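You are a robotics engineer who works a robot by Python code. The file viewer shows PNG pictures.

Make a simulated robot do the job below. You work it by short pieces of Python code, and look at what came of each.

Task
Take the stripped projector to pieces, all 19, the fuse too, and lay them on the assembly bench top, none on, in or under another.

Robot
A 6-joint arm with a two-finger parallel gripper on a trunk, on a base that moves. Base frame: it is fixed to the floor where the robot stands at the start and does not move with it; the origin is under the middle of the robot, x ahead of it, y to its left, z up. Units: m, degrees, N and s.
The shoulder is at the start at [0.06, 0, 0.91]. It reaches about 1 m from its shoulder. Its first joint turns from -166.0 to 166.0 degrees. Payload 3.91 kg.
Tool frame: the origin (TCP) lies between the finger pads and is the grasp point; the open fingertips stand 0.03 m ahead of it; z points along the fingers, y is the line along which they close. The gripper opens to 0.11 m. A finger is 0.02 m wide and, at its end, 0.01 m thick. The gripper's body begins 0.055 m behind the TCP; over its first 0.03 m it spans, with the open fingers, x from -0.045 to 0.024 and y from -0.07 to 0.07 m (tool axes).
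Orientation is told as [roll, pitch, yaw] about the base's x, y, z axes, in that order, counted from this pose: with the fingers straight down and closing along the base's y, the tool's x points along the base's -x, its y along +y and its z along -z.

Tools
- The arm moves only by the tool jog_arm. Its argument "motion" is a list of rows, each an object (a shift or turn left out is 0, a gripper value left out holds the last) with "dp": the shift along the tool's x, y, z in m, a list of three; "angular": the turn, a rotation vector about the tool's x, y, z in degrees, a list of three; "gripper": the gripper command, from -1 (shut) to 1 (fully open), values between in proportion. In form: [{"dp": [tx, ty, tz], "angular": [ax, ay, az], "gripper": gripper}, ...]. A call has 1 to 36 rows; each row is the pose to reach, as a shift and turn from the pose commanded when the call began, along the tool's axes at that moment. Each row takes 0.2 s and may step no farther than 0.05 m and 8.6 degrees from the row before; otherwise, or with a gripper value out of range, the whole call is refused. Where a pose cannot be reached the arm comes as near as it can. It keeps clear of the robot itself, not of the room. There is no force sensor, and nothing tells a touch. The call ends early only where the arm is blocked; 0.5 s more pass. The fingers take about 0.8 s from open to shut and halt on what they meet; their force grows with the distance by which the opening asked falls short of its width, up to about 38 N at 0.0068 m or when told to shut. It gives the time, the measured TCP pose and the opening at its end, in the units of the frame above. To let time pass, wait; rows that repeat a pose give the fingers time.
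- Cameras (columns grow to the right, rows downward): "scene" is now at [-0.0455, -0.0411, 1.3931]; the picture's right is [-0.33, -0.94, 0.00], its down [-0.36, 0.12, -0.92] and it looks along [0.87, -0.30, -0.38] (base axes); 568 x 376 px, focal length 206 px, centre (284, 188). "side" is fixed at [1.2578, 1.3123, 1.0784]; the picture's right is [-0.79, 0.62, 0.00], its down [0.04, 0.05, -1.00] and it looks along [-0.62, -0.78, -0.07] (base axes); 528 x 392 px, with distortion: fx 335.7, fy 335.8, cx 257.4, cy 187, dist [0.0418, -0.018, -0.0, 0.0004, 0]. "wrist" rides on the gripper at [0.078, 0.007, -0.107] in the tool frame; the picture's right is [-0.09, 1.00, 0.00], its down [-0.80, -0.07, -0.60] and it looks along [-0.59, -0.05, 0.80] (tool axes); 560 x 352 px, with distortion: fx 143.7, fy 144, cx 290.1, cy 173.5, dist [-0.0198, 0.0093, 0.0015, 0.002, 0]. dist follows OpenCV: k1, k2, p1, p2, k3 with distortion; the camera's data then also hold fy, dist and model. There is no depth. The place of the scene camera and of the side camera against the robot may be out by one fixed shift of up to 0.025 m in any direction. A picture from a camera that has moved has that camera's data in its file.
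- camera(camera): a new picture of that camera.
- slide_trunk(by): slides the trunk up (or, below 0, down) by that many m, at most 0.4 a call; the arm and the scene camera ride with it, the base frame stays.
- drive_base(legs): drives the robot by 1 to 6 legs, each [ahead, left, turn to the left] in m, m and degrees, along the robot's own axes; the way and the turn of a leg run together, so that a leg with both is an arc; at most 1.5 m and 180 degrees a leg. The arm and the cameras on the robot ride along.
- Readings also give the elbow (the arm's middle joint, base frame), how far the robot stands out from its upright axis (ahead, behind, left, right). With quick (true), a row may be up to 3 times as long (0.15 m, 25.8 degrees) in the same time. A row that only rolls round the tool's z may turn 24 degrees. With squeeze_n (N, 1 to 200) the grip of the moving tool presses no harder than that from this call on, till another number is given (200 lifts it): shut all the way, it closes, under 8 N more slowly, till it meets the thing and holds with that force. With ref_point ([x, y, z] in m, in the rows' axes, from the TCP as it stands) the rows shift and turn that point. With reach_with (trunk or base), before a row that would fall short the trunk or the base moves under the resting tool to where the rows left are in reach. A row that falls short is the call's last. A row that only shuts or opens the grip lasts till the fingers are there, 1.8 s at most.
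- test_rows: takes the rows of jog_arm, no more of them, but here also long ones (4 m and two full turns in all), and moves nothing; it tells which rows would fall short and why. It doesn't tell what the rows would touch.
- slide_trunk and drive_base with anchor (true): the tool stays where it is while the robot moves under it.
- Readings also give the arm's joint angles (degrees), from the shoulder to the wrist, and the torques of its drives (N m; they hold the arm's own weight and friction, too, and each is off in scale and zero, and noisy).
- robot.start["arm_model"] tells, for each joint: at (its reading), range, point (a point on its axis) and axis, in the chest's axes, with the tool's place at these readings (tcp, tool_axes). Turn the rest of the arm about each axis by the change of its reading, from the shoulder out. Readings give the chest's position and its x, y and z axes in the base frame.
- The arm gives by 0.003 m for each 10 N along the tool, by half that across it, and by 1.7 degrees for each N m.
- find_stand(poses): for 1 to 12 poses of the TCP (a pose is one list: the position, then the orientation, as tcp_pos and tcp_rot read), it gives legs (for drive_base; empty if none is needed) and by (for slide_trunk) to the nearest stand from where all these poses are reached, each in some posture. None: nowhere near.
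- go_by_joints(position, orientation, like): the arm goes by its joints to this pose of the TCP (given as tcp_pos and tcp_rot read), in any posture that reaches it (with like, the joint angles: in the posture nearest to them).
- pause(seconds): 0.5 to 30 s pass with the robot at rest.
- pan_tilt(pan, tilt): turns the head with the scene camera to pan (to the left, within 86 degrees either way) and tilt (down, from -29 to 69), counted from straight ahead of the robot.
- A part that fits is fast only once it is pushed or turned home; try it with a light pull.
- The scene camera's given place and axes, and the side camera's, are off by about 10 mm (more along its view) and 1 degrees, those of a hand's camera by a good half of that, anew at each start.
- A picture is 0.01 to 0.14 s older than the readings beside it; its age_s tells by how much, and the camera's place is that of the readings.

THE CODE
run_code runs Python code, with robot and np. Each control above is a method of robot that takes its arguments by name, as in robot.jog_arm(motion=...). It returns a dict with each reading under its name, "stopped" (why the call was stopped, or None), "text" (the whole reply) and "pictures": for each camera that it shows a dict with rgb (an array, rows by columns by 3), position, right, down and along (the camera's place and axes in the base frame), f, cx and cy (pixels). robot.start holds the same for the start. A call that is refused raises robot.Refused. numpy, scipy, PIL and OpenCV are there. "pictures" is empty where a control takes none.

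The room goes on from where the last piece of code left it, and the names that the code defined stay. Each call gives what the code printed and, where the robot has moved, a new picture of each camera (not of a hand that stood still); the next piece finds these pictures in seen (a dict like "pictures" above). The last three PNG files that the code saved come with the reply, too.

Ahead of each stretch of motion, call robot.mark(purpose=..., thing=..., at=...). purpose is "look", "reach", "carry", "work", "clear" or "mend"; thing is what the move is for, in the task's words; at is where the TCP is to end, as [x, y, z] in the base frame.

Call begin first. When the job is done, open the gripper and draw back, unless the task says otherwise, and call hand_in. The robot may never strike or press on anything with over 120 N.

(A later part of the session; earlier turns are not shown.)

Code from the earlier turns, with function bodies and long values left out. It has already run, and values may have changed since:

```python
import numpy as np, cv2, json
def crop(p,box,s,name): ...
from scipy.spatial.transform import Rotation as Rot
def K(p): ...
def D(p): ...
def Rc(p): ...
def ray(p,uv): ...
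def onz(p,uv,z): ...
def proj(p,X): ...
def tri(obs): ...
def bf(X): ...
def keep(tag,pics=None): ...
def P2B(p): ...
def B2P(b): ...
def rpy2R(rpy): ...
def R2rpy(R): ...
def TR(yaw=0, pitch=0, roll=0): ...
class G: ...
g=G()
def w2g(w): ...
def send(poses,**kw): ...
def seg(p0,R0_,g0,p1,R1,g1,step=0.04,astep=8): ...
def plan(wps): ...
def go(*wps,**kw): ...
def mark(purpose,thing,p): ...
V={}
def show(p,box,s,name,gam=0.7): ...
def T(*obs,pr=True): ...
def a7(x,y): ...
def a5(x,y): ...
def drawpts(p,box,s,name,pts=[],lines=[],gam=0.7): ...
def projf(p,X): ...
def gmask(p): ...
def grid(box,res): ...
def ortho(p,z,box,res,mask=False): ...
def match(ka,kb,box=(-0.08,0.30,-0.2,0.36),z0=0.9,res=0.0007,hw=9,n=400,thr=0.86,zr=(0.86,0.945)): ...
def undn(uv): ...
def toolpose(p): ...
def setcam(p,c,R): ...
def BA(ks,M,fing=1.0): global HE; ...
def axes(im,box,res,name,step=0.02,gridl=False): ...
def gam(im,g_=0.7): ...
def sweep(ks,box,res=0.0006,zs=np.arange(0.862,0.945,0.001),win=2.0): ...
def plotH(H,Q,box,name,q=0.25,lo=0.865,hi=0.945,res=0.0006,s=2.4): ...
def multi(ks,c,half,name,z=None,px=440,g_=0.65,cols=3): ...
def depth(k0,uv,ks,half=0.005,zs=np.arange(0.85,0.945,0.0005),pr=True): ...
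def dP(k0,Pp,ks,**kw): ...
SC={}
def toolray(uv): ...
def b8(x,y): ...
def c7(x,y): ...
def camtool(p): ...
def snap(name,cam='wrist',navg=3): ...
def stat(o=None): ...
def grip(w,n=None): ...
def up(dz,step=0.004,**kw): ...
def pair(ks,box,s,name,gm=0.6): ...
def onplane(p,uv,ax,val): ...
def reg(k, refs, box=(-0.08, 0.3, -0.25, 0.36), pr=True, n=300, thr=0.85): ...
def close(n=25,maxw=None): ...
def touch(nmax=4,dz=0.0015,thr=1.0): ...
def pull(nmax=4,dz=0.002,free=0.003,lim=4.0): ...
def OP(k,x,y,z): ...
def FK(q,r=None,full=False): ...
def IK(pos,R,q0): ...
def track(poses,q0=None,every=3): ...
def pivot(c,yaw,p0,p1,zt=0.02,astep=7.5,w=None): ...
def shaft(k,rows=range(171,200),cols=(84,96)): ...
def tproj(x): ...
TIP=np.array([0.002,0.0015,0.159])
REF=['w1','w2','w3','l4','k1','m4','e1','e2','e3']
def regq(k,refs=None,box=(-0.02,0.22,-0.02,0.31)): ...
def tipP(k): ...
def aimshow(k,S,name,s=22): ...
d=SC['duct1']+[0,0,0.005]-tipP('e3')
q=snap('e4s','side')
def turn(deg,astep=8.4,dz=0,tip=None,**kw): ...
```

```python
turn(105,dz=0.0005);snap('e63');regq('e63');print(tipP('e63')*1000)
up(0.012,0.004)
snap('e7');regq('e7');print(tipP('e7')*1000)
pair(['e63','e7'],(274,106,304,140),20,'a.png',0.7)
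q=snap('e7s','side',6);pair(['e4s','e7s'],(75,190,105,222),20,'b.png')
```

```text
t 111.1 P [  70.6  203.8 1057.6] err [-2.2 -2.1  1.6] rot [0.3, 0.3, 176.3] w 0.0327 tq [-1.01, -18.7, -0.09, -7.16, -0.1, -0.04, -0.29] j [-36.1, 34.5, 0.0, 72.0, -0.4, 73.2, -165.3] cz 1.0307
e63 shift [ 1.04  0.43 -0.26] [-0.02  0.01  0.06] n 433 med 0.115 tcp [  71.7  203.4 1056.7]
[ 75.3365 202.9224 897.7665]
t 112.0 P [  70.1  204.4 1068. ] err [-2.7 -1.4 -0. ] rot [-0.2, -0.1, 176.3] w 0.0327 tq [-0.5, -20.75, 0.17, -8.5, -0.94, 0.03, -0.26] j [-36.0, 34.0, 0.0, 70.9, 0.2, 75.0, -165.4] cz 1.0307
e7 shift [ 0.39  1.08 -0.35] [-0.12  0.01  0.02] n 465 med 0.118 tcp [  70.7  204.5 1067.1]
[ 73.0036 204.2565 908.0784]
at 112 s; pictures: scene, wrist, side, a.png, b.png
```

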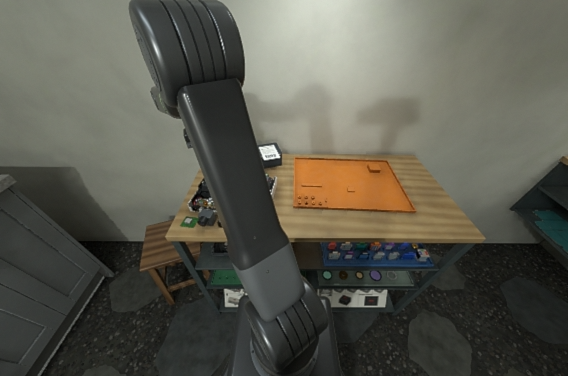

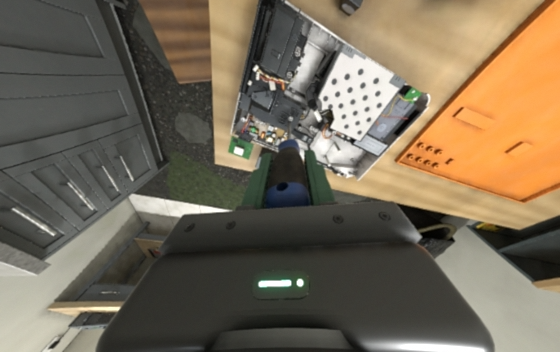

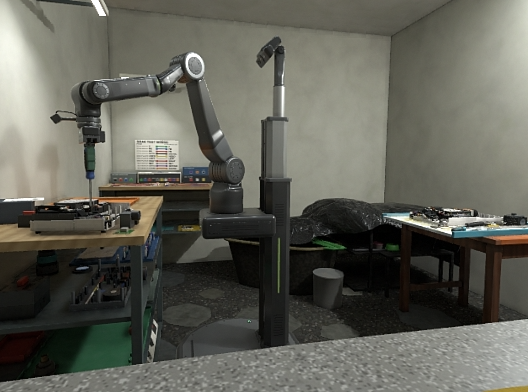

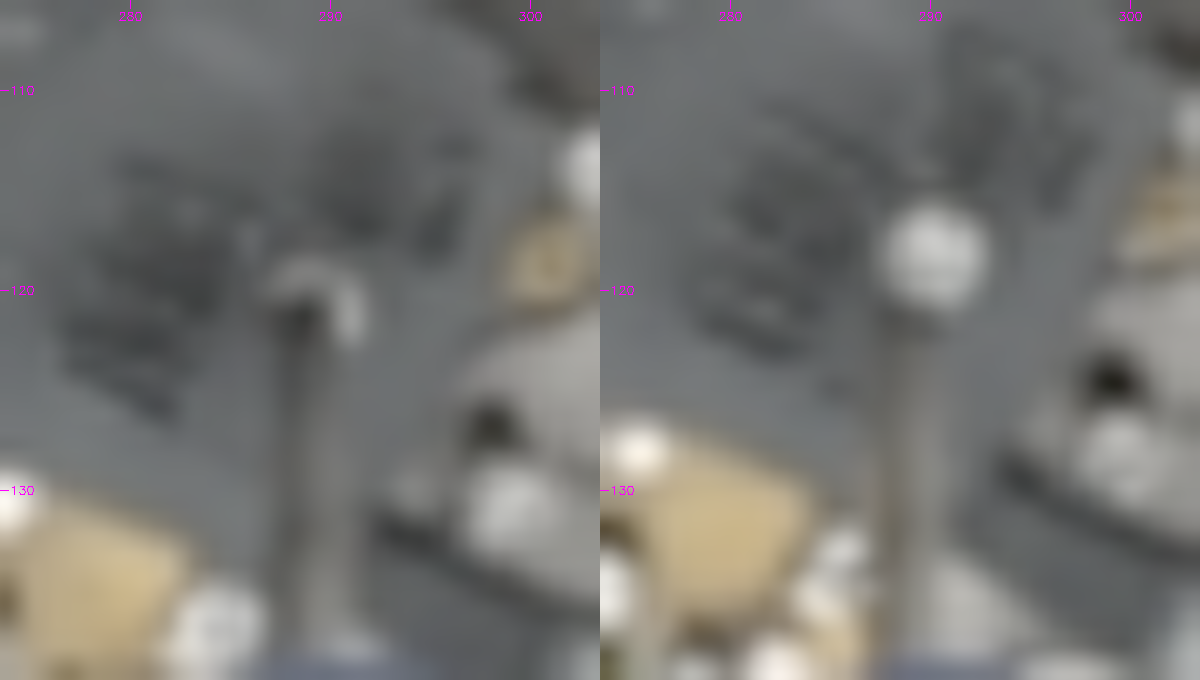

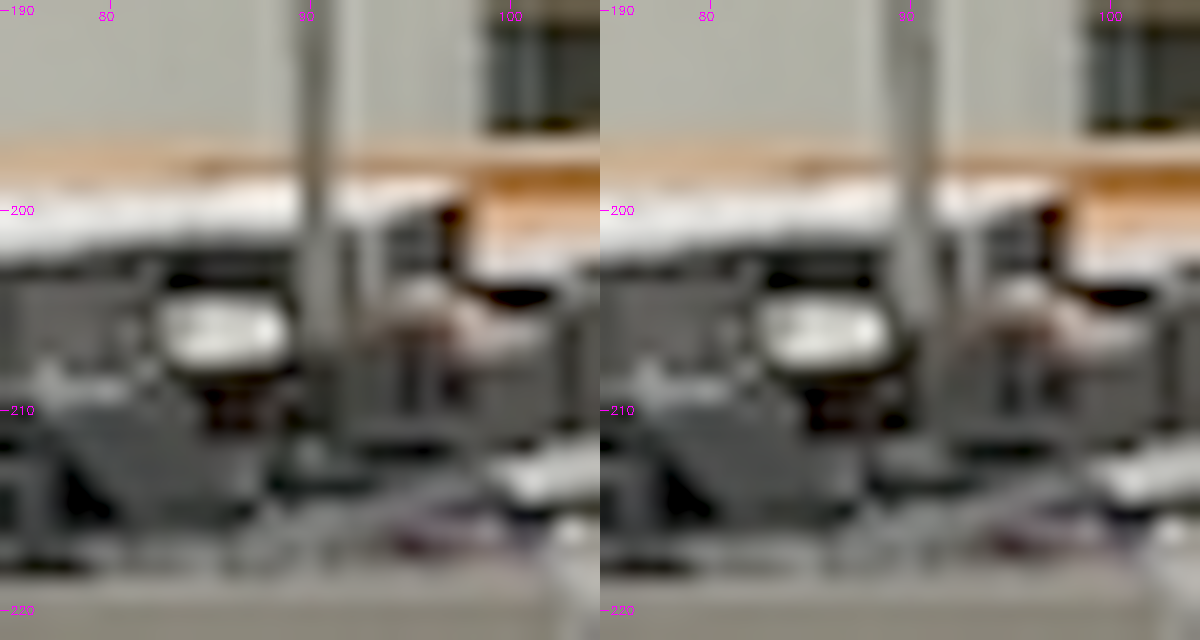

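```python
def roll_rows(deg,p0,R0_,p1=None):
    n_=int(np.ceil(abs(deg)/23.5));p1=p0 if p1 is None else p1
    return [(p0+(p1-p0)*i/n_,Rot.from_euler('z',deg*i/n_,degrees=True).as_matrix()@R0_,g.grip) for i in range(1,n_+1)]
def sendroll(ps,**kw):
    # rotation vectors are kept continuous past 180 degrees
    rows=[];prev=np.zeros(3)
    for p_,R_,gr in ps:
        v=Rot.from_matrix(g.R.T@R_).as_rotvec(degrees=True);nv=np.linalg.norm(v)
        if nv>1e-6:
            alt=v*(1-360/nv)
            if np.linalg.norm(alt-prev)<np.linalg.norm(v-prev): v=alt
        prev=v;rows.append({'dp':[float(x) for x in g.R.T@(p_-g.pos)],'angular':[float(x) for x in v],'gripper':float(gr)})
    out=robot.jog_arm(motion=rows,**kw);g.r=out;g.pos,g.R,g.grip=ps[-1][0].copy(),ps[-1][1].copy(),ps[-1][2]
    if out['stopped']: print('STOPPED',out['text']);g.pos=np.array(out['tcp_pos']);g.R=rpy2R(out['tcp_rot'])
    stat(out);return out
C=g.pos+g.R@TIP-[0,0,0.012]   # commanded tip point that was seated
sendroll(roll_rows(-330,g.pos,g.R))
go({'p':B2P(C-g.R@TIP+[0,0,0.004]),'step':0.005},{'p':B2P(C-g.R@TIP),'step':0.002})
snap('e8');regq('e8');print(tipP('e8')*1000)
def turn(deg,astep=16,dz=0,tip=None):
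    tip=TIP if tip is None else tip
    n_=int(np.ceil(abs(deg)/astep));c0=g.pos+g.R@tip;ps=[]
    for i in range(1,n_+1):
        R=Rot.from_euler('z',deg*i/n_,degrees=True).as_matrix()@g.R;ps.append((c0-R@tip+[0,0,dz*i/n_],R,g.grip))
    return sendroll(ps,quick=astep>8.6)
turn(165,dz=0.0003);snap('e9');regq('e9');print(tipP('e9')*1000)
turn(165,dz=0.0003);snap('e10');regq('e10');print(tipP('e10')*1000)
pair(['e8','e9','e10'],(274,106,304,140),16,'a.png',0.7)
```

```text
t 115.5 P [  71.4  204.8 1066.8] err [-1.4 -1.1 -1.2] rot [-0.1, -0.4, -153.7] w 0.0327 tq [-0.88, -21.36, -0.2, -8.41, -0.95, 0.03, -0.28] j [-36.0, 34.2, 0.0, 70.5, 0.0, 75.4, 164.7] cz 1.0307
t 116.5 P [  71.1  202.4 1060.3] err [-1.9 -2.2  4.3] rot [-0.2, -0.3, -153.7] w 0.0327 tq [-0.32, -15.86, 0.01, -5.55, -0.4, -0.26, -0.32] j [-35.8, 34.6, 0.0, 71.4, 0.1, 74.3, 164.3] cz 1.03
e8 shift [0.85 0.75 0.44] [ 0.1  -0.02  0.09] n 546 med 0.106 tcp [  71.6  202.3 1059.7]
[ 72.8354 203.1449 900.6865]
t 119.1 P [  76.2  203.2 1058.9] err [-1.6 -2.7  2.6] rot [-0.5, -0.4, 11.3] w 0.0327 tq [-2.08, -17.15, -0.2, -4.81, 0.36, 0.05, -0.28] j [-35.7, 34.8, 0.0, 71.1, -0.5, 73.7, -0.6] cz 1.0298
e9 shift [-0.23 -0.6   0.54] [ 0.03 -0.02 -0.11] n 440 med 0.106 tcp [  76.9  202.6 1060.4]
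[ 76.2174 202.1899 901.3852]
t 121.8 P [  71.   201.9 1060.8] err [-1.8 -3.9  4.2] rot [-0.3, 0.1, 176.0] w 0.0327 tq [-1.14, -17.38, -0.17, -5.55, -0.75, -0.17, -0.29] j [-35.9, 34.3, 0.0, 71.7, 0.2, 73.6, -165.3] cz 1.0298
e10 shift [ 1.26  1.24 -0.12] [-0.06 -0.06 -0.08] n 440 med 0.112 tcp [  71.   203.2 1060.1]
[ 73.8216 203.9199 901.1531]
at 122 s; pictures: scene, wrist, side, a.png
```

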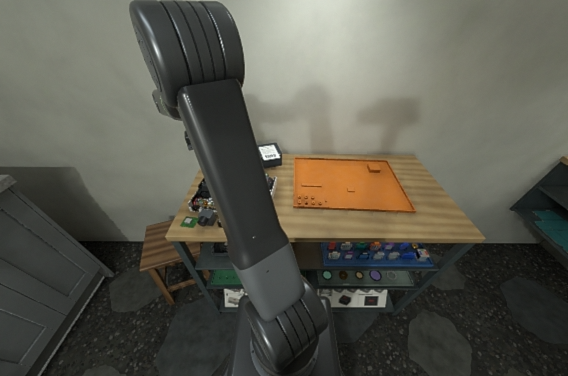

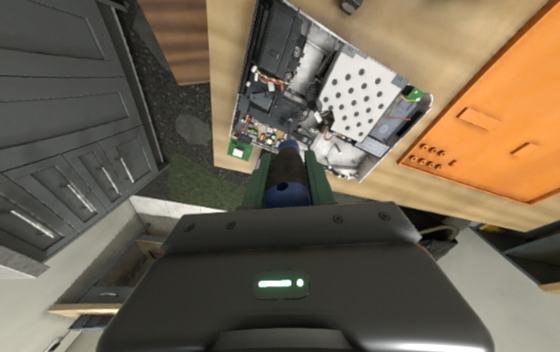

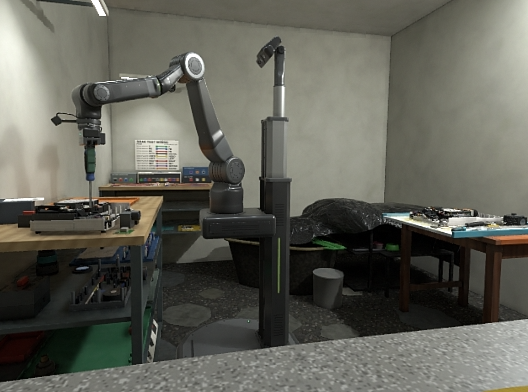

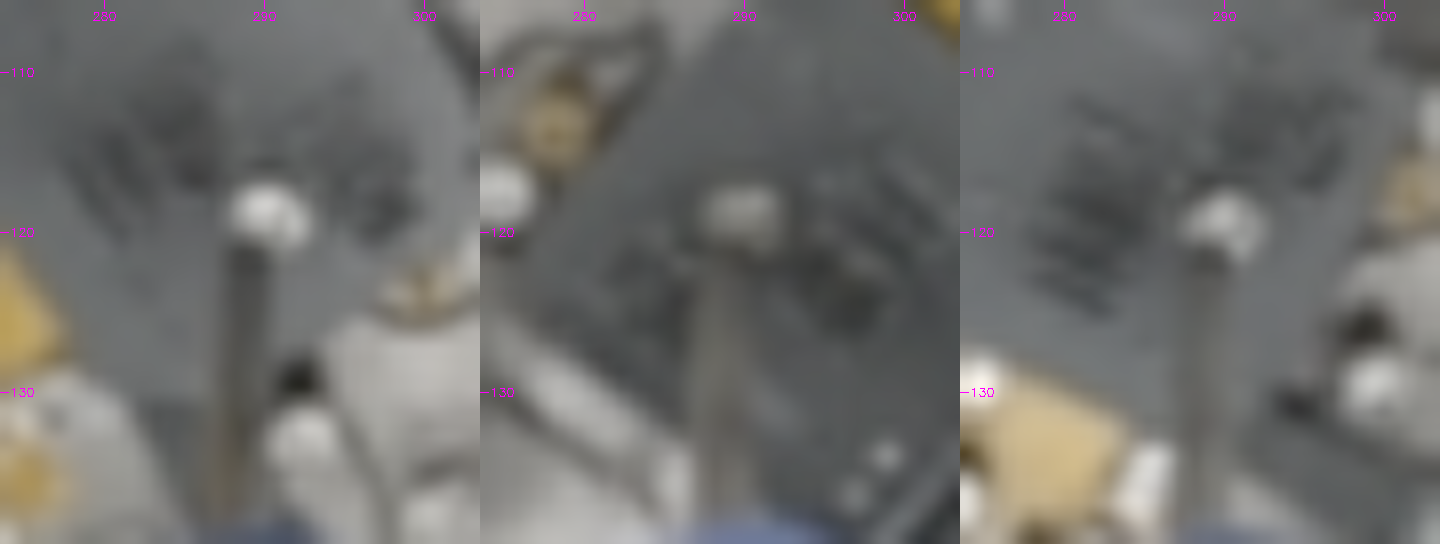

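```python
cnt=[0]
def look(pr=True):
    cnt[0]+=1;k='t%d'%cnt[0];snap(k,navg=2);reg(k,REF,box=(-0.02,0.22,-0.02,0.31),n=120,pr=False);t=tipP(k)
    if pr: print('  ',k,'tip',(t*1000).round(1),'rel',((t-g.S)*1000).round(1))
    return t
def shift(d,step=0.004): return go({'p':B2P(g.pos)+np.array(d,float),'step':step})
def rewind(lift=0.008):
    p1=g.pos+[0,0,lift];deg=-(165-g.r['joint angles'][6])
    return sendroll([(g.pos+[0,0,lift*.5],g.R,g.grip),(p1,g.R,g.grip)]+roll_rows(deg,p1,g.R))
def seat(zseat,press=0.0015):
    t=look()
    for i in range(2):
        e_=g.S[:2]-t[:2]
        if np.linalg.norm(e_)<0.0007: break
        shift([*e_,min(0,zseat+0.0045-t[2])]);t=look()
    e_=g.S[:2]-t[:2]
    shift([*(e_*0.7),zseat-press-t[2]],0.003);return look()
g.S=SC['duct1'].copy()
rewind(0.007)
t=seat(0.8985)
aimshow('t%d'%cnt[0],g.S,'a.png')
```

```text
t 125.8 P [  72.5  204.1 1062.5] err [-0.3 -1.8 -1.1] rot [0.0, -0.2, -154.0] w 0.0327 tq [-0.38, -20.35, -0.04, -8.07, -0.78, 0.03, -0.25] j [-36.0, 34.4, 0.0, 71.2, -0.1, 74.5, 164.9] cz 1.0292
   t1 tip [ 73.5 204.8 903.6] rel [-1.   2.   4.6]
t 126.4 P [  72.3  202.  1061.4] err [-1.5 -1.9 -1.7] rot [0.0, -0.2, -153.9] w 0.0327 tq [-0.63, -21.54, -0.12, -7.85, -0.92, -0.17, -0.27] j [-35.8, 34.4, 0.0, 71.2, -0.1, 74.5, 164.6] cz 1.0292
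   t2 tip [ 74.5 203.2 903.1] rel [0.  0.4 4.1]
t 127.2 P [  71.8  201.9 1059. ] err [-1.9 -1.8  2. ] rot [0.1, -0.2, -154.0] w 0.0327 tq [-0.26, -18.36, -0.07, -6.95, -0.34, 0.03, -0.31] j [-35.9, 34.6, 0.0, 71.6, -0.2, 73.8, 164.7] cz 1.0293
   t3 tip [ 75.5 203.  899.3] rel [1.  0.2 0.3]
at 127 s; pictures: scene, wrist, side, a.png
```

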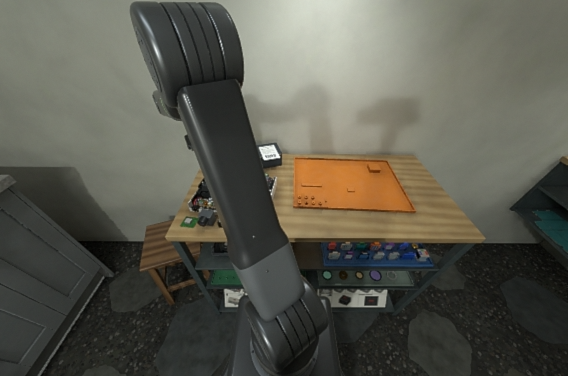

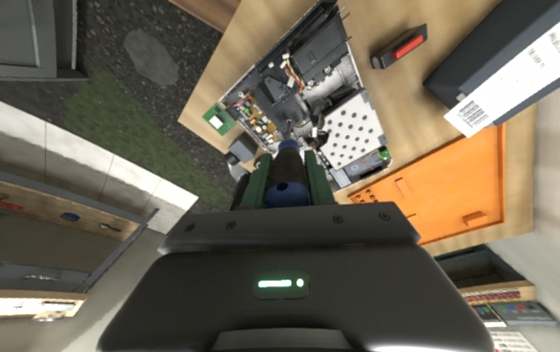

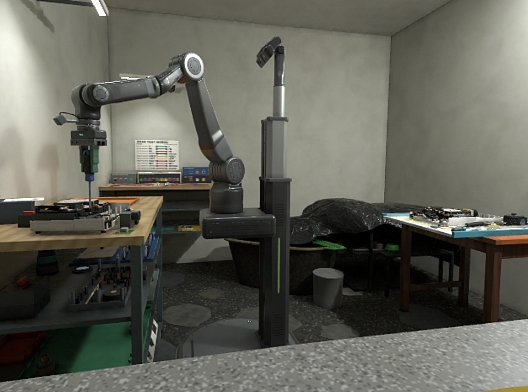

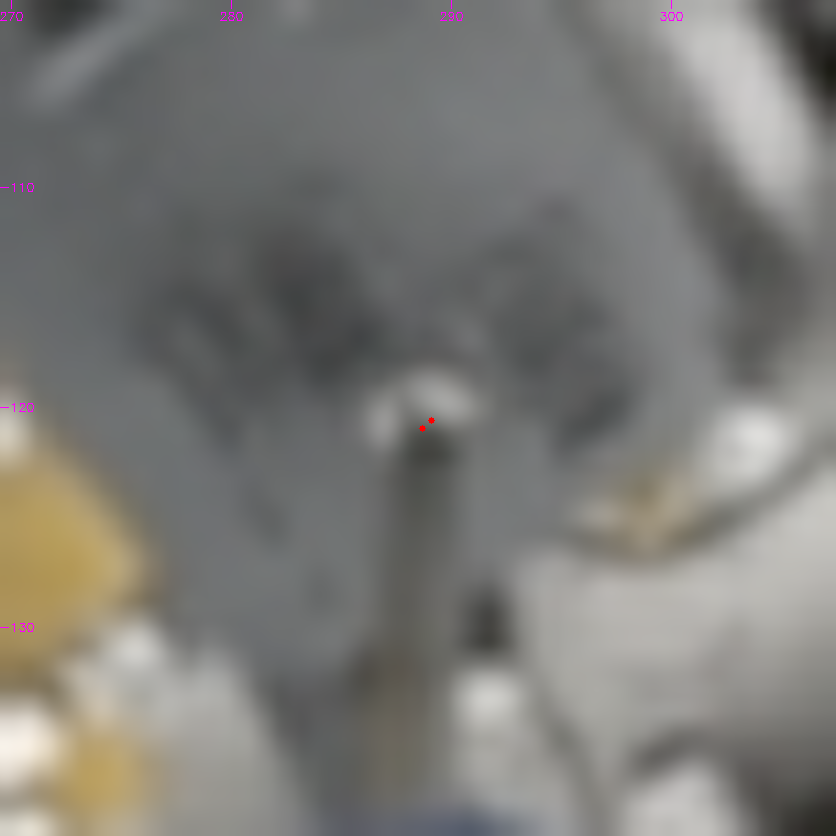

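```python
turn(60);look();turn(270,dz=0.0005);t=look()
rewind(0.008);t=seat(t[2]+0.0003)
turn(60);look();turn(270,dz=0.0005);t=look()
aimshow('t%d'%cnt[0],g.S,'a.png')
```

```text
t 128.7 P [  74.6  201.3 1057.7] err [-1.1 -0.9  0.7] rot [0.2, 0.2, -94.0] w 0.0327 tq [-0.25, -20.71, -0.24, -7.47, -0.93, 0.24, -0.29] j [-35.4, 34.5, 0.0, 71.8, 0.2, 73.4, 104.2] cz 1.0292
   t4 tip [ 75.1 203.6 898.4] rel [ 0.6  0.8 -0.6]
t 132.4 P [  71.4  201.9 1057.4] err [-2.2 -3.  -0.1] rot [-0.1, 0.3, 176.1] w 0.0327 tq [-1.34, -19.27, -0.24, -6.17, -0.58, 0.15, -0.22] j [-35.8, 34.4, 0.0, 71.9, 0.0, 73.3, -165.4] cz 1.0292
   t5 tip [ 75.6 202.6 898.9] rel [ 1.1 -0.2 -0.1]
t 136.5 P [  70.9  204.1 1065.3] err [-2.7 -0.8 -0.2] rot [0.0, 0.2, -154.3] w 0.0327 tq [-0.81, -20.3, -0.18, -8.25, -0.75, -0.01, -0.3] j [-35.9, 34.0, 0.0, 71.2, 0.0, 74.7, 165.1] cz 1.0292
   t6 tip [ 73.6 204.3 906.8] rel [-0.9  1.5  7.8]
t 137.2 P [  73.   201.1 1063.5] err [-1.4 -2.3  1.1] rot [-0.1, 0.1, -154.3] w 0.0327 tq [-0.51, -20.6, -0.2, -7.84, -0.93, -0.19, -0.28] j [-35.6, 34.2, 0.0, 71.4, 0.1, 74.3, 164.7] cz 1.0292
   t7 tip [ 75.1 202.5 904.1] rel [ 0.6 -0.3  5.1]
t 138.1 P [  70.6  202.6 1057.8] err [-3.4 -1.1  1.8] rot [0.5, 0.4, -154.2] w 0.0327 tq [-1.6, -17.52, -0.2, -5.47, -0.09, 0.18, -0.21] j [-35.9, 34.2, 0.0, 72.2, -0.3, 73.1, 165.1] cz 1.0294
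   t8 tip [ 75.6 203.  899.8] rel [1.1 0.2 0.8]
t 139.4 P [  73.6  199.3 1057.5] err [-2.4 -2.8  1.5] rot [0.4, 0.2, -94.2] w 0.0327 tq [-0.35, -19.31, -0.21, -6.46, -1.03, 0.55, -0.29] j [-35.5, 34.3, 0.0, 72.1, 0.1, 73.1, 104.5] cz 1.0292
   t9 tip [ 75.  203.6 899.2] rel [0.5 0.8 0.2]
t 143.3 P [  72.4  201.3 1058.4] err [-1.4 -3.7  1.9] rot [-0.2, 0.2, 175.7] w 0.0327 tq [-1.32, -18.32, -0.08, -5.26, -0.5, 0.17, -0.29] j [-35.8, 34.4, 0.0, 71.9, 0.1, 73.3, -165.1] cz 1.0292
   t10 tip [ 75.2 202.8 899.4] rel [ 0.7 -0.   0.4]
at 143 s; pictures: scene, wrist, side, a.png
```

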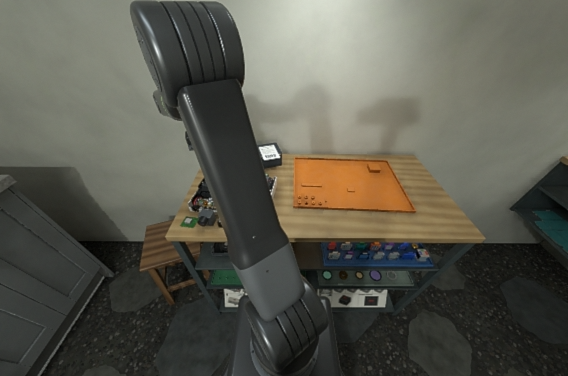

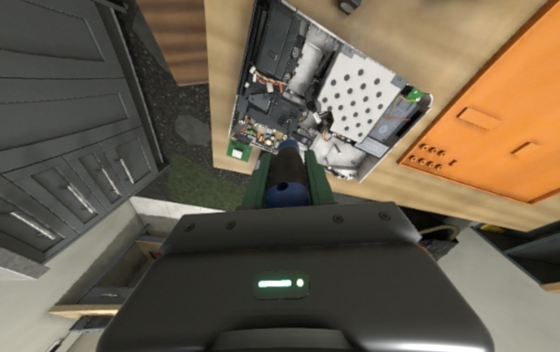

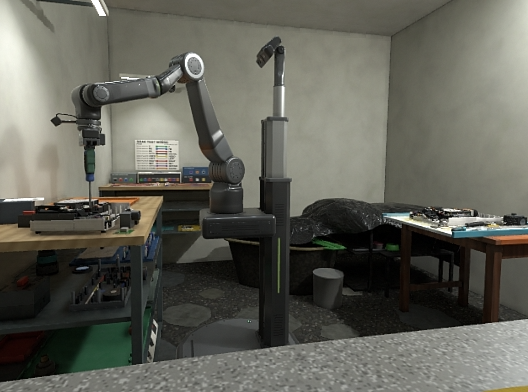

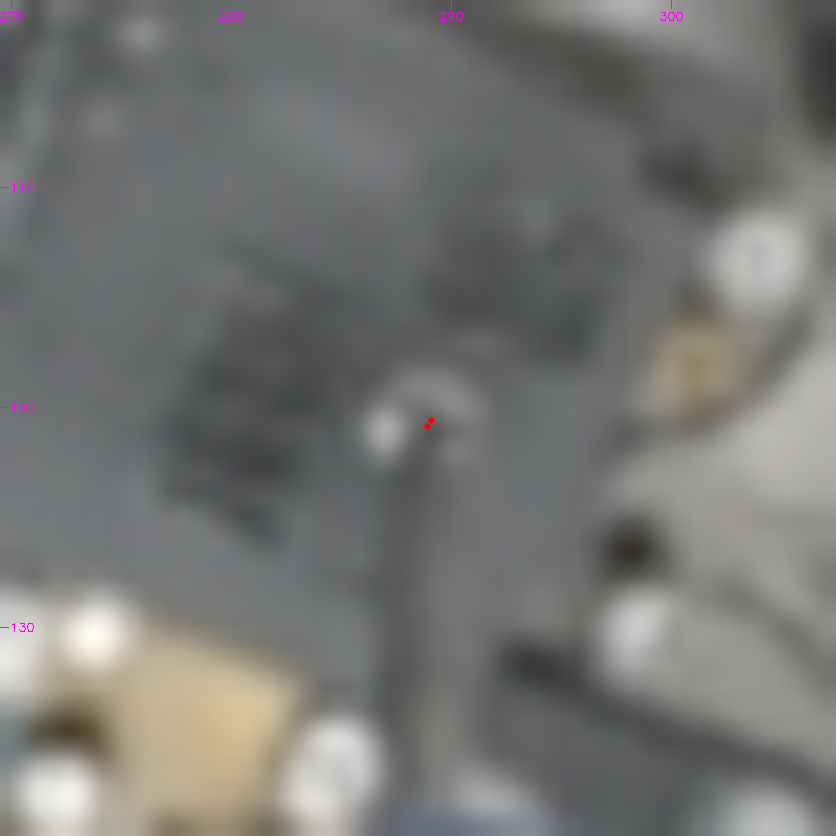

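```python
g.S=np.array([0.0750,0.2030,0.899])
def stroke_again(z,tol=0.001):
    # lift, rewind, come down to just over the head; correct only if the picture asks for it
    c0=g.pos+g.R@TIP;deg=-(165-g.r['joint angles'][6]);p1=g.pos+[0,0,0.008]
    rr=roll_rows(deg,p1,g.R);Rn_=rr[-1][1];rr=roll_rows(deg,p1,g.R,c0-Rn_@TIP+[0,0,0.008])
    sendroll([(g.pos+[0,0,0.004],g.R,g.grip),(p1,g.R,g.grip)]+rr+[(c0-Rn_@TIP+[0,0,0.006],Rn_,g.grip)])
    t=look();e_=g.S[:2]-t[:2]
    if np.linalg.norm(e_)>tol*1.6:
        shift([*e_,0]);t=look();e_=g.S[:2]-t[:2]
    go({'p':B2P(g.pos)+[*(e_*0.7),-0.001]},{'p':B2P(g.pos)+[*(e_*0.7),z-0.0012-t[2]],'step':0.003})
    t=look()
    if t[2]>z+0.0021 or np.linalg.norm(g.S[:2]-t[:2])>0.0015: print('   NOT SEATED?');return None
    turn(g.r['joint angles'][6]+166,dz=0.0007);return look()
ZS=[0.8978,0.8989,0.8994]
for i in range(2):
    t=stroke_again(ZS[-1])
    if t is None: break
    ZS.append(t[2])
print(np.array(ZS)*1000)
aimshow('t%d'%cnt[0],g.S,'a.png')
```

```text
t 147.4 P [  71.6  201.7 1062.7] err [-2.3 -1.9  0.2] rot [0.0, 0.1, -154.6] w 0.0326 tq [-0.39, -20.52, -0.28, -8.16, -0.81, 0.02, -0.31] j [-35.7, 34.2, 0.0, 71.5, 0.0, 74.3, 165.1] cz 1.0292
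   t11 tip [ 74.7 202.2 903.6] rel [-0.3 -0.8  4.6]
t 148.4 P [  72.1  201.2 1059.9] err [-2.1 -3.   2.8] rot [0.0, 0.3, -154.4] w 0.0326 tq [-0.79, -16.68, -0.04, -5.83, -0.48, -0.08, -0.17] j [-35.7, 34.5, 0.0, 71.6, 0.1, 73.7, 165.0] cz 1.0293
   t12 tip [ 75.5 203.2 900.3] rel [0.5 0.2 1.3]
t 155.6 P [  72.8  204.5 1057.9] err [-1.3 -0.9  0.1] rot [0.1, -0.2, 176.7] w 0.0326 tq [-0.69, -20.15, -0.19, -7.35, -0.51, -0.53, -0.26] j [-35.9, 34.9, 0.0, 71.2, -0.1, 74.1, -165.9] cz 1.0292
   t13 tip [ 75.8 203.1 899.3] rel [0.8 0.1 0.3]
t 159.5 P [  72.7  202.3 1064.5] err [-1.5 -1.9  0.7] rot [0.2, 0.0, -154.4] w 0.0326 tq [-1.22, -21.01, -0.15, -7.81, -0.94, -0.09, -0.27] j [-35.8, 34.2, 0.0, 71.2, -0.1, 74.6, 165.1] cz 1.0292
   t14 tip [ 75.6 202.8 905.2] rel [ 0.6 -0.2  6.2]
t 160.5 P [  71.2  201.7 1059.1] err [-2.7 -2.7  2.4] rot [0.3, 0.2, -154.3] w 0.0326 tq [-1.26, -18.75, -0.16, -6.18, -0.4, 0.08, -0.21] j [-36.0, 34.3, 0.0, 72.0, -0.4, 73.3, 165.2] cz 1.0293
   t15 tip [ 75.4 202.9 900.3] rel [ 0.4 -0.1  1.3]
t 165.2 P [  71.3  202.6 1058.1] err [-2.4 -3.   0.7] rot [0.2, 0.3, 177.0] w 0.0326 tq [-0.63, -18.43, -0.1, -7.17, -0.39, 0.1, -0.32] j [-36.0, 34.4, 0.0, 72.0, -0.2, 73.3, -166.1] cz 1.0292
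   t16 tip [ 75.3 203.  899.4] rel [ 0.3 -0.   0.4]
[897.8    898.9    899.4    899.2904 899.45  ]
at 165 s; pictures: scene, wrist, side, a.png
```

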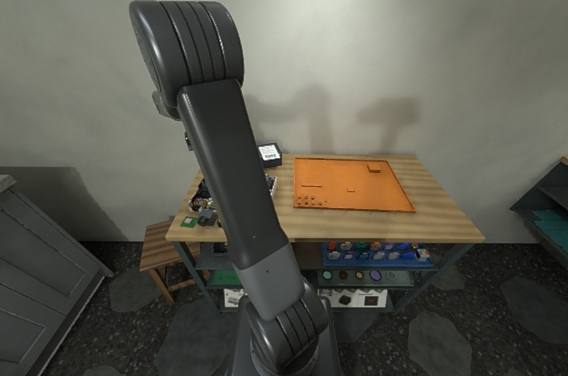

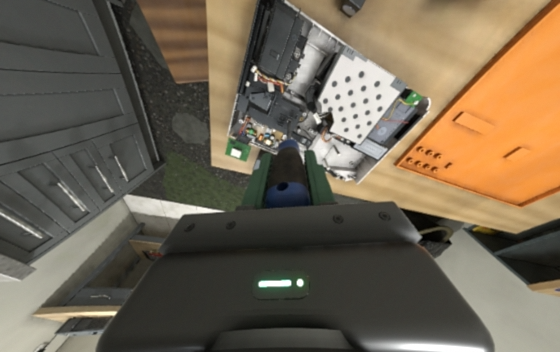

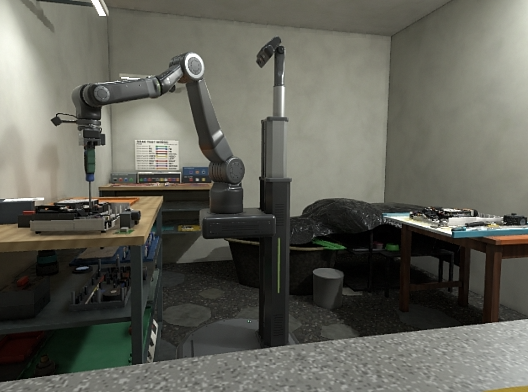

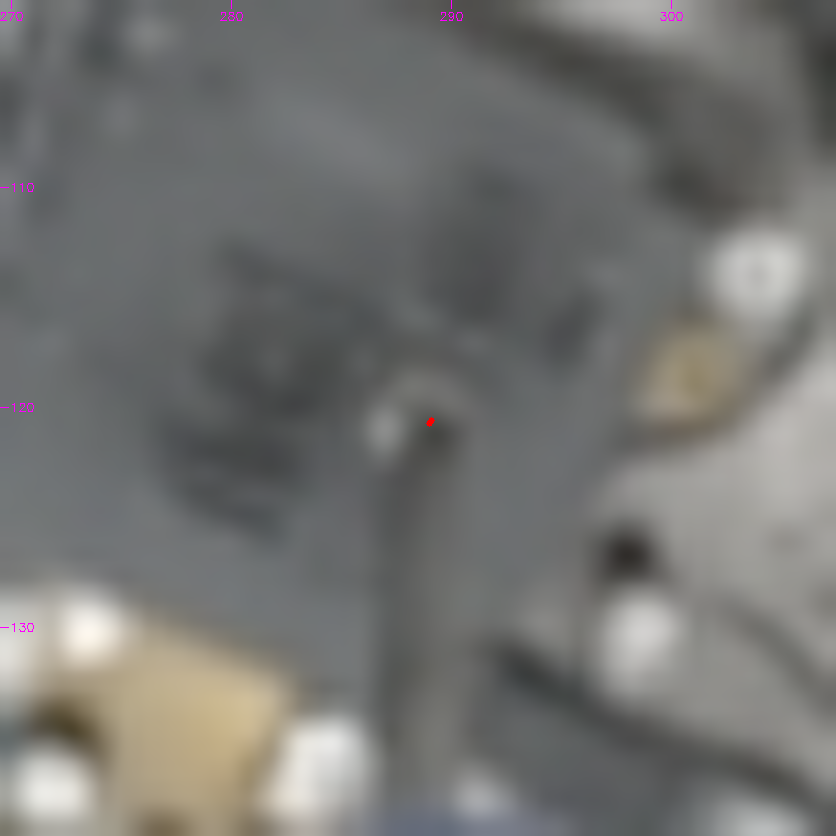

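```python
mark('clear','screw',[0.072,0.204,1.08])
go({'p':B2P(g.pos)+[0,0,0.008],'step':0.003},{'p':B2P(g.pos)+[0,0,0.025],'step':0.009})
t=look();aimshow('t%d'%cnt[0],g.S,'a.png')
q=snap('e11s','side',6);pair(['e1s','e11s'],(75,190,105,222),20,'b.png')
```

```text
t 166.6 P [  72.2  203.1 1082. ] err [-1.5 -2.5 -0.4] rot [0.0, -0.1, 176.8] w 0.0326 tq [-0.36, -20.62, -0.06, -8.55, -0.89, 0.02, -0.25] j [-35.9, 33.3, 0.0, 69.4, 0.1, 77.4, -166.2] cz 1.0292
   t17 tip [ 73.5 202.1 923.6] rel [-1.5 -0.9 24.6]
at 167 s; pictures: scene, wrist, side, a.png, b.png
```

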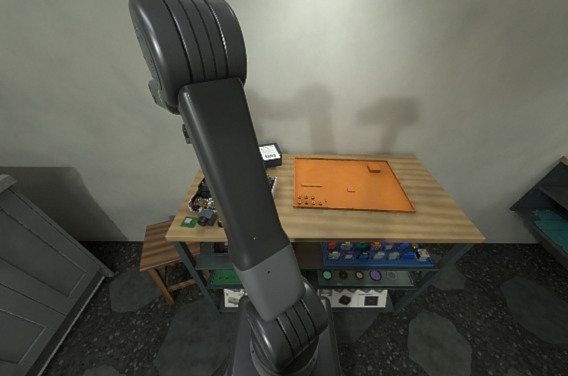

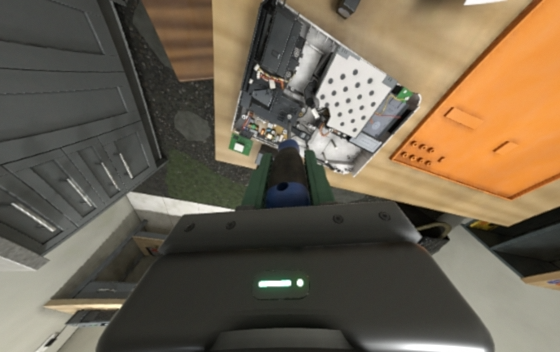

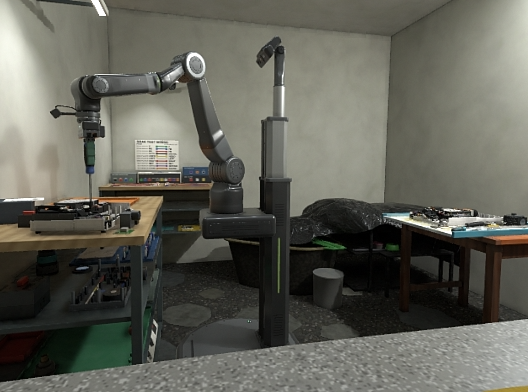

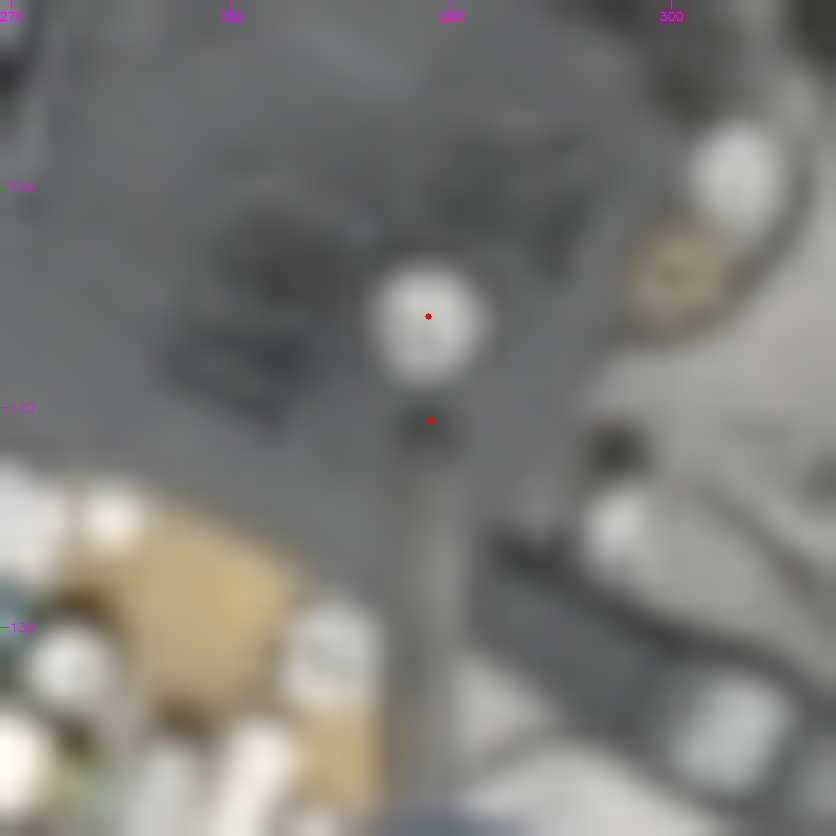

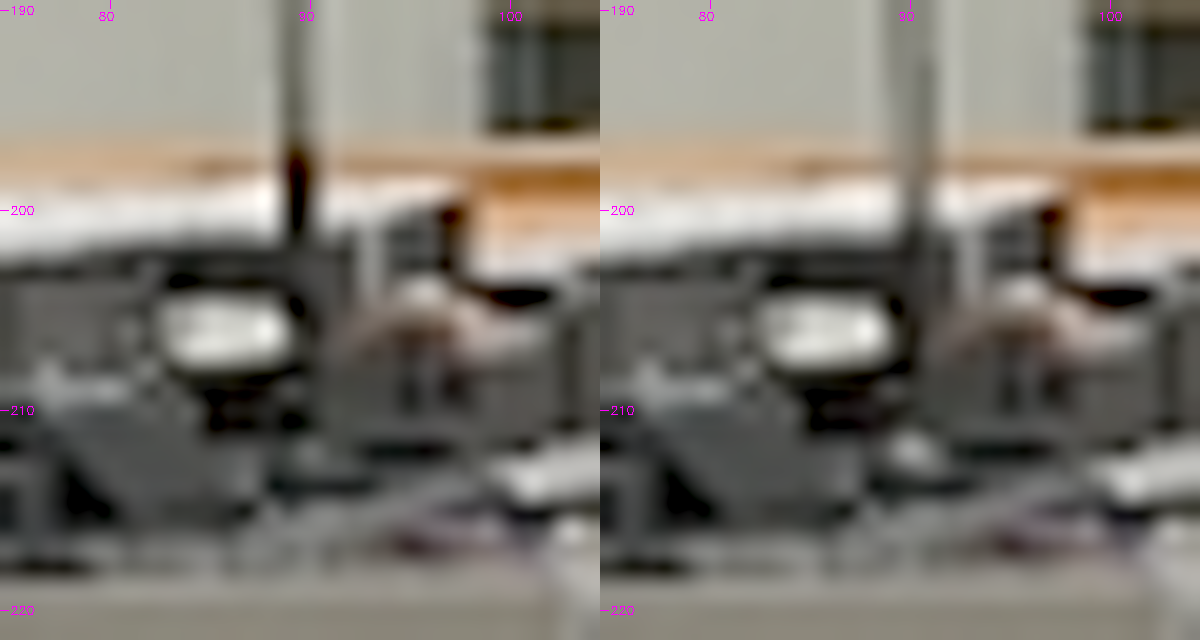

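```python
def goto_screw(S,zsafe=None,hover=0.008):
    g.S=np.array(S,float);deg=-(165-g.r['joint angles'][6])
    c0=B2P(g.pos+g.R@TIP);off=np.array([0.0008,0.0008,0])
    c1=g.S+off+[0,0,hover];zs_=max(zsafe or 0,c0[2],c1[2]+0.01)
    # wrist turn spread over the way; the first joint's share is allowed for
    q,_=IK(P2B(c1)-g.R@TIP,g.R,g.r['joint angles']);deg=-(165-q[6])
    n_=max(int(np.ceil(abs(deg)/22)),4);ps=[]
    pts=np.array([c0,[c0[0],c0[1],zs_],[c1[0],c1[1],zs_],c1+[0,0,0.006]]);L=np.r_[0,np.cumsum(np.linalg.norm(np.diff(pts,axis=0),axis=1)+1e-6)]
    for i in range(1,n_+1):
        R=Rot.from_euler('z',deg*i/n_,degrees=True).as_matrix()@g.R;c_=np.array([np.interp(L[-1]*i/n_,L,pts[:,a]) for a in range(3)]);ps.append((P2B(c_)-R@TIP,R,g.grip))
    ps.append((P2B(c1)-R@TIP,R,g.grip));sendroll(ps,quick=True)
    return look()
def first_seat(t,tol=0.0014):
    e_=g.S[:2]-t[:2]
    if np.linalg.norm(e_)>tol:
        shift([*e_,g.S[2]+0.006-t[2]]);t=look();e_=g.S[:2]-t[:2]
    go({'p':B2P(g.pos)+[*(e_*0.7),-0.001]},{'p':B2P(g.pos)+[*(e_*0.7),g.S[2]-0.0015-t[2]],'step':0.003})
    return look()
mark('reach','screw',[0.06,0.174,1.047])
t=goto_screw([0.0622,0.1752,0.887])
aimshow('t%d'%cnt[0],g.S+[0,0,0.001],'a.png')
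```

```text
t 170.4 P [  58.7  172.  1054.9] err [-2.  -3.1  0.9] rot [0.0, -0.1, -155.7] w 0.0326 tq [-0.93, -20.11, 0.01, -7.57, -0.93, -0.15, -0.27] j [-34.5, 31.3, 0.0, 77.4, 0.0, 71.3, 165.1] cz 1.0292
   t18 tip [ 61.7 173.6 895.6] rel [-0.5 -1.6  8.6]
at 170 s; pictures: scene, wrist, side, a.png
```

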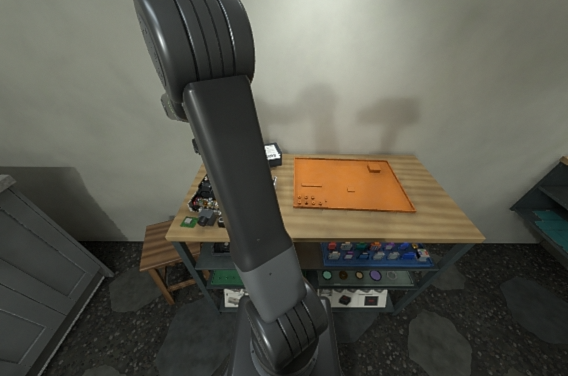

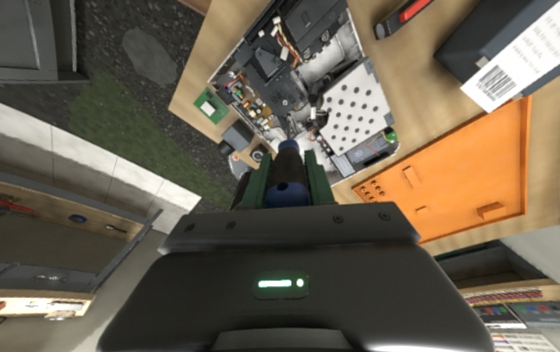

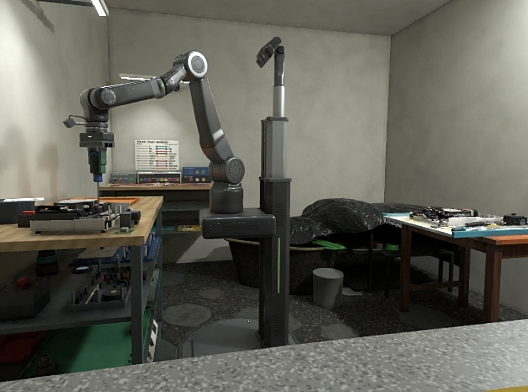

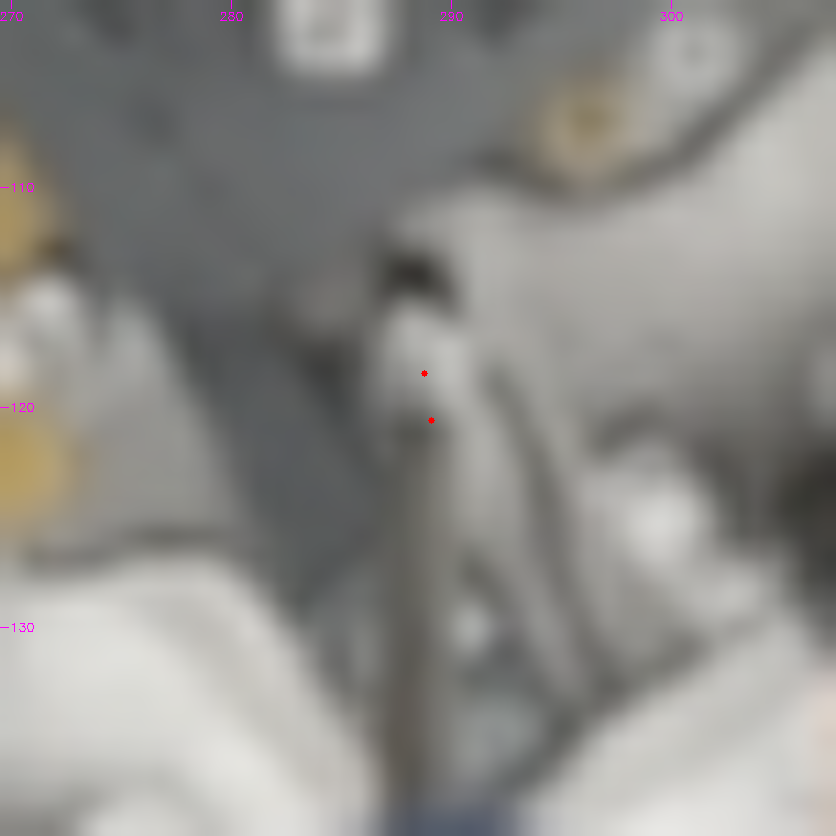

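```python
mark('work','screw',[0.06,0.174,1.046])
t=first_seat(t)
k0='t%d'%cnt[0]
if t[2]<g.S[2]+0.0016 and g.r['tcp_pos'][2]-g.pos[2]>0.0005:
    turn(g.r['joint angles'][6]+166,dz=0.0005);t=look()
pair([k0,'t%d'%cnt[0]],(274,106,304,140),20,'a.png',0.7)
```

```text
t 170.8 P [  57.6  175.4 1052. ] err [-3.6 -1.4  0.6] rot [0.1, -0.1, -155.7] w 0.0326 tq [-0.76, -19.87, -0.17, -7.75, -0.9, -0.11, -0.27] j [-34.7, 31.6, 0.0, 77.5, -0.1, 70.9, 165.3] cz 1.0292
   t19 tip [ 61.  175.7 892.6] rel [-1.2  0.5  5.6]
t 171.8 P [  59.5  174.4 1047.8] err [-2.5 -2.   3.5] rot [0.0, 0.2, -155.7] w 0.0326 tq [-0.55, -15.5, -0.01, -5.43, -0.31, -0.05, -0.23] j [-34.5, 32.0, 0.0, 77.7, -0.1, 70.1, 165.1] cz 1.0294
   t20 tip [ 63.  175.6 888. ] rel [0.8 0.4 1. ]
t 176.5 P [  59.7  175.4 1046.6] err [-2.2 -2.2  1.8] rot [0.2, 0.2, 175.7] w 0.0326 tq [-0.7, -16.32, -0.18, -5.57, -0.44, -0.21, -0.2] j [-34.7, 32.1, 0.0, 77.6, -0.2, 70.2, -166.0] cz 1.0305
   t21 tip [ 63.  175.1 887.7] rel [ 0.8 -0.1  0.7]
at 176 s; pictures: scene, wrist, side, a.png
```

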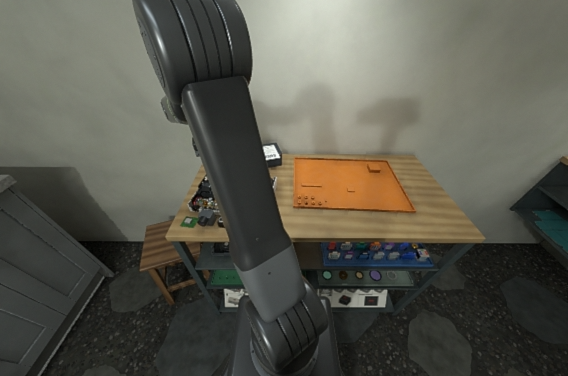

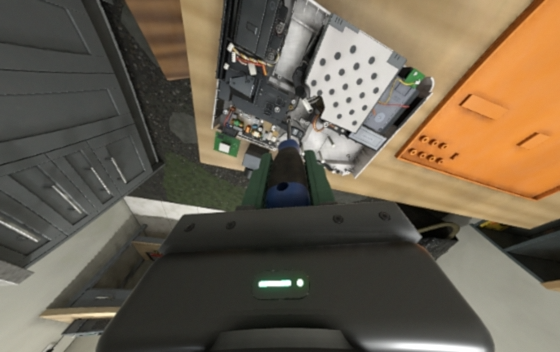

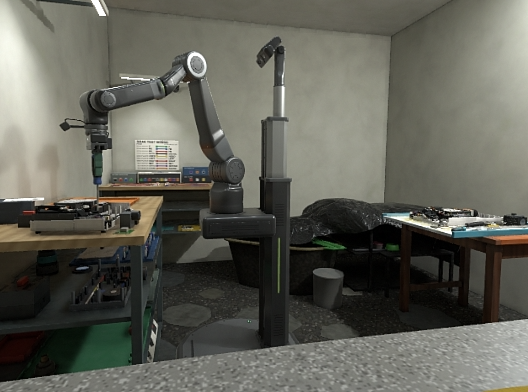

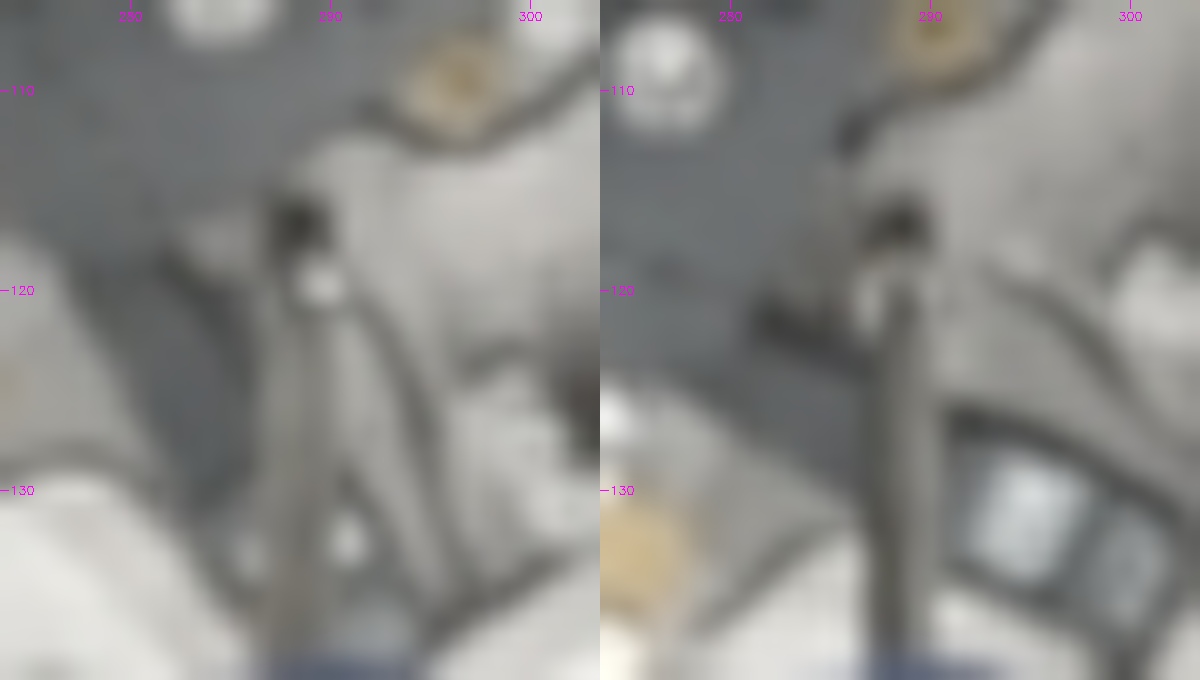

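```python
g.S=np.array([0.0628,0.1752,0.887]);ZS=[t[2]]
def more(n):
    for i in range(n):
        t=stroke_again(ZS[-1]+0.0004)
        if t is None: break
        ZS.append(t[2])
    print('heights',np.round(np.array(ZS)*1000,1))
more(3)
```

```text
t 180.5 P [  58.2  175.4 1049.8] err [-3.9 -1.  -1. ] rot [-0.1, 0.0, -155.6] w 0.0326 tq [-0.84, -19.42, -0.04, -7.66, -0.88, -0.02, -0.19] j [-34.6, 31.8, 0.0, 77.4, 0.1, 70.8, 164.8] cz 1.0304
   t22 tip [ 61.5 176.  891.5] rel [-1.3  0.8  4.5]
t 181.2 P [  60.5  175.4 1047.5] err [-2.4 -0.5  1.2] rot [0.0, 0.0, -155.5] w 0.0326 tq [-1.09, -17.49, -0.1, -7.1, -0.54, -0.17, -0.2] j [-34.5, 32.1, 0.0, 77.4, 0.0, 70.5, 164.8] cz 1.0305
   t23 tip [ 63.1 175.6 888.6] rel [0.3 0.4 1.6]
t 185.8 P [  60.1  175.7 1047.2] err [-2.7 -1.4  0.2] rot [-0.1, -0.2, 175.2] w 0.0326 tq [-0.27, -20.2, -0.06, -7.97, -1.35, -0.33, -0.17] j [-34.5, 32.1, 0.0, 77.5, 0.1, 70.4, -165.9] cz 1.0304
   t24 tip [ 62.9 175.  888.4] rel [ 0.1 -0.2  1.4]
t 189.7 P [  59.9  172.8 1053.8] err [-3.1 -3.1  0.8] rot [-0.1, -0.2, -155.7] w 0.0326 tq [-0.47, -19.38, -0.17, -7.92, -0.77, 0.03, -0.2] j [-34.5, 31.7, 0.0, 77.2, -0.1, 71.2, 165.0] cz 1.0304
   t25 tip [ 62.5 174.3 893.8] rel [-0.3 -0.9  6.8]
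t 190.6 P [  61.   174.3 1048.4] err [-2.1 -2.2  1.6] rot [-0.2, -0.2, -155.6] w 0.0326 tq [-0.03, -17.49, -0.01, -6.12, -0.55, -0.25, -0.34] j [-34.4, 32.2, 0.0, 77.2, 0.0, 70.7, 164.9] cz 1.0305
   t26 tip [ 63.1 175.4 889.2] rel [0.3 0.2 2.2]
t 195.2 P [  60.5  175.5 1047.8] err [-2.5 -2.3  0.3] rot [0.0, -0.2, 175.4] w 0.0326 tq [0.22, -18.18, -0.12, -7.63, -0.99, -0.48, -0.21] j [-34.5, 32.3, 0.0, 77.1, 0.1, 70.9, -166.1] cz 1.0304
   t27 tip [ 62.9 175.  888.9] rel [ 0.1 -0.2  1.9]
t 199.3 P [  60.8  174.4 1052.1] err [-2.3 -2.1 -1.4] rot [0.2, 0.0, -155.8] w 0.0326 tq [-0.61, -20.51, -0.01, -7.79, -0.84, 0.03, -0.29] j [-34.5, 31.9, 0.0, 77.1, -0.1, 71.0, 165.4] cz 1.0293
   t28 tip [ 64.4 176.2 893. ] rel [1.6 1.  6. ]
t 199.8 P [  59.5  173.3 1052.4] err [-2.1 -2.2 -1.1] rot [0.2, 0.1, -155.8] w 0.0326 tq [-1.01, -19.73, 0.05, -7.74, -0.85, -0.1, -0.22] j [-34.5, 31.5, 0.0, 77.5, -0.1, 70.8, 165.3] cz 1.0293
   t29 tip [ 62.7 174.6 893.7] rel [-0.1 -0.6  6.7]
t 200.8 P [  57.7  173.3 1049.2] err [-3.9 -2.6  1.2] rot [0.4, 0.4, -155.9] w 0.0326 tq [-1.24, -18.43, -0.03, -6.05, -0.55, 0.27, -0.21] j [-34.7, 31.6, 0.0, 78.1, -0.3, 69.7, 165.5] cz 1.0294
   t30 tip [ 63.  175.4 889.8] rel [0.2 0.2 2.8]
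t 205.3 P [  59.3  175.4 1048.5] err [-2.2 -1.7 -0.2] rot [0.0, 0.3, 175.6] w 0.0326 tq [-1.92, -17.91, -0.16, -7.48, -0.54, 0.01, -0.22] j [-34.6, 31.8, 0.0, 77.8, 0.1, 70.1, -166.3] cz 1.0293
   t31 tip [ 62.5 175.2 889.6] rel [-0.3 -0.   2.6]
heights [887.7 888.4 888.9 889.6]
at 205 s; pictures: scene, wrist, side
```

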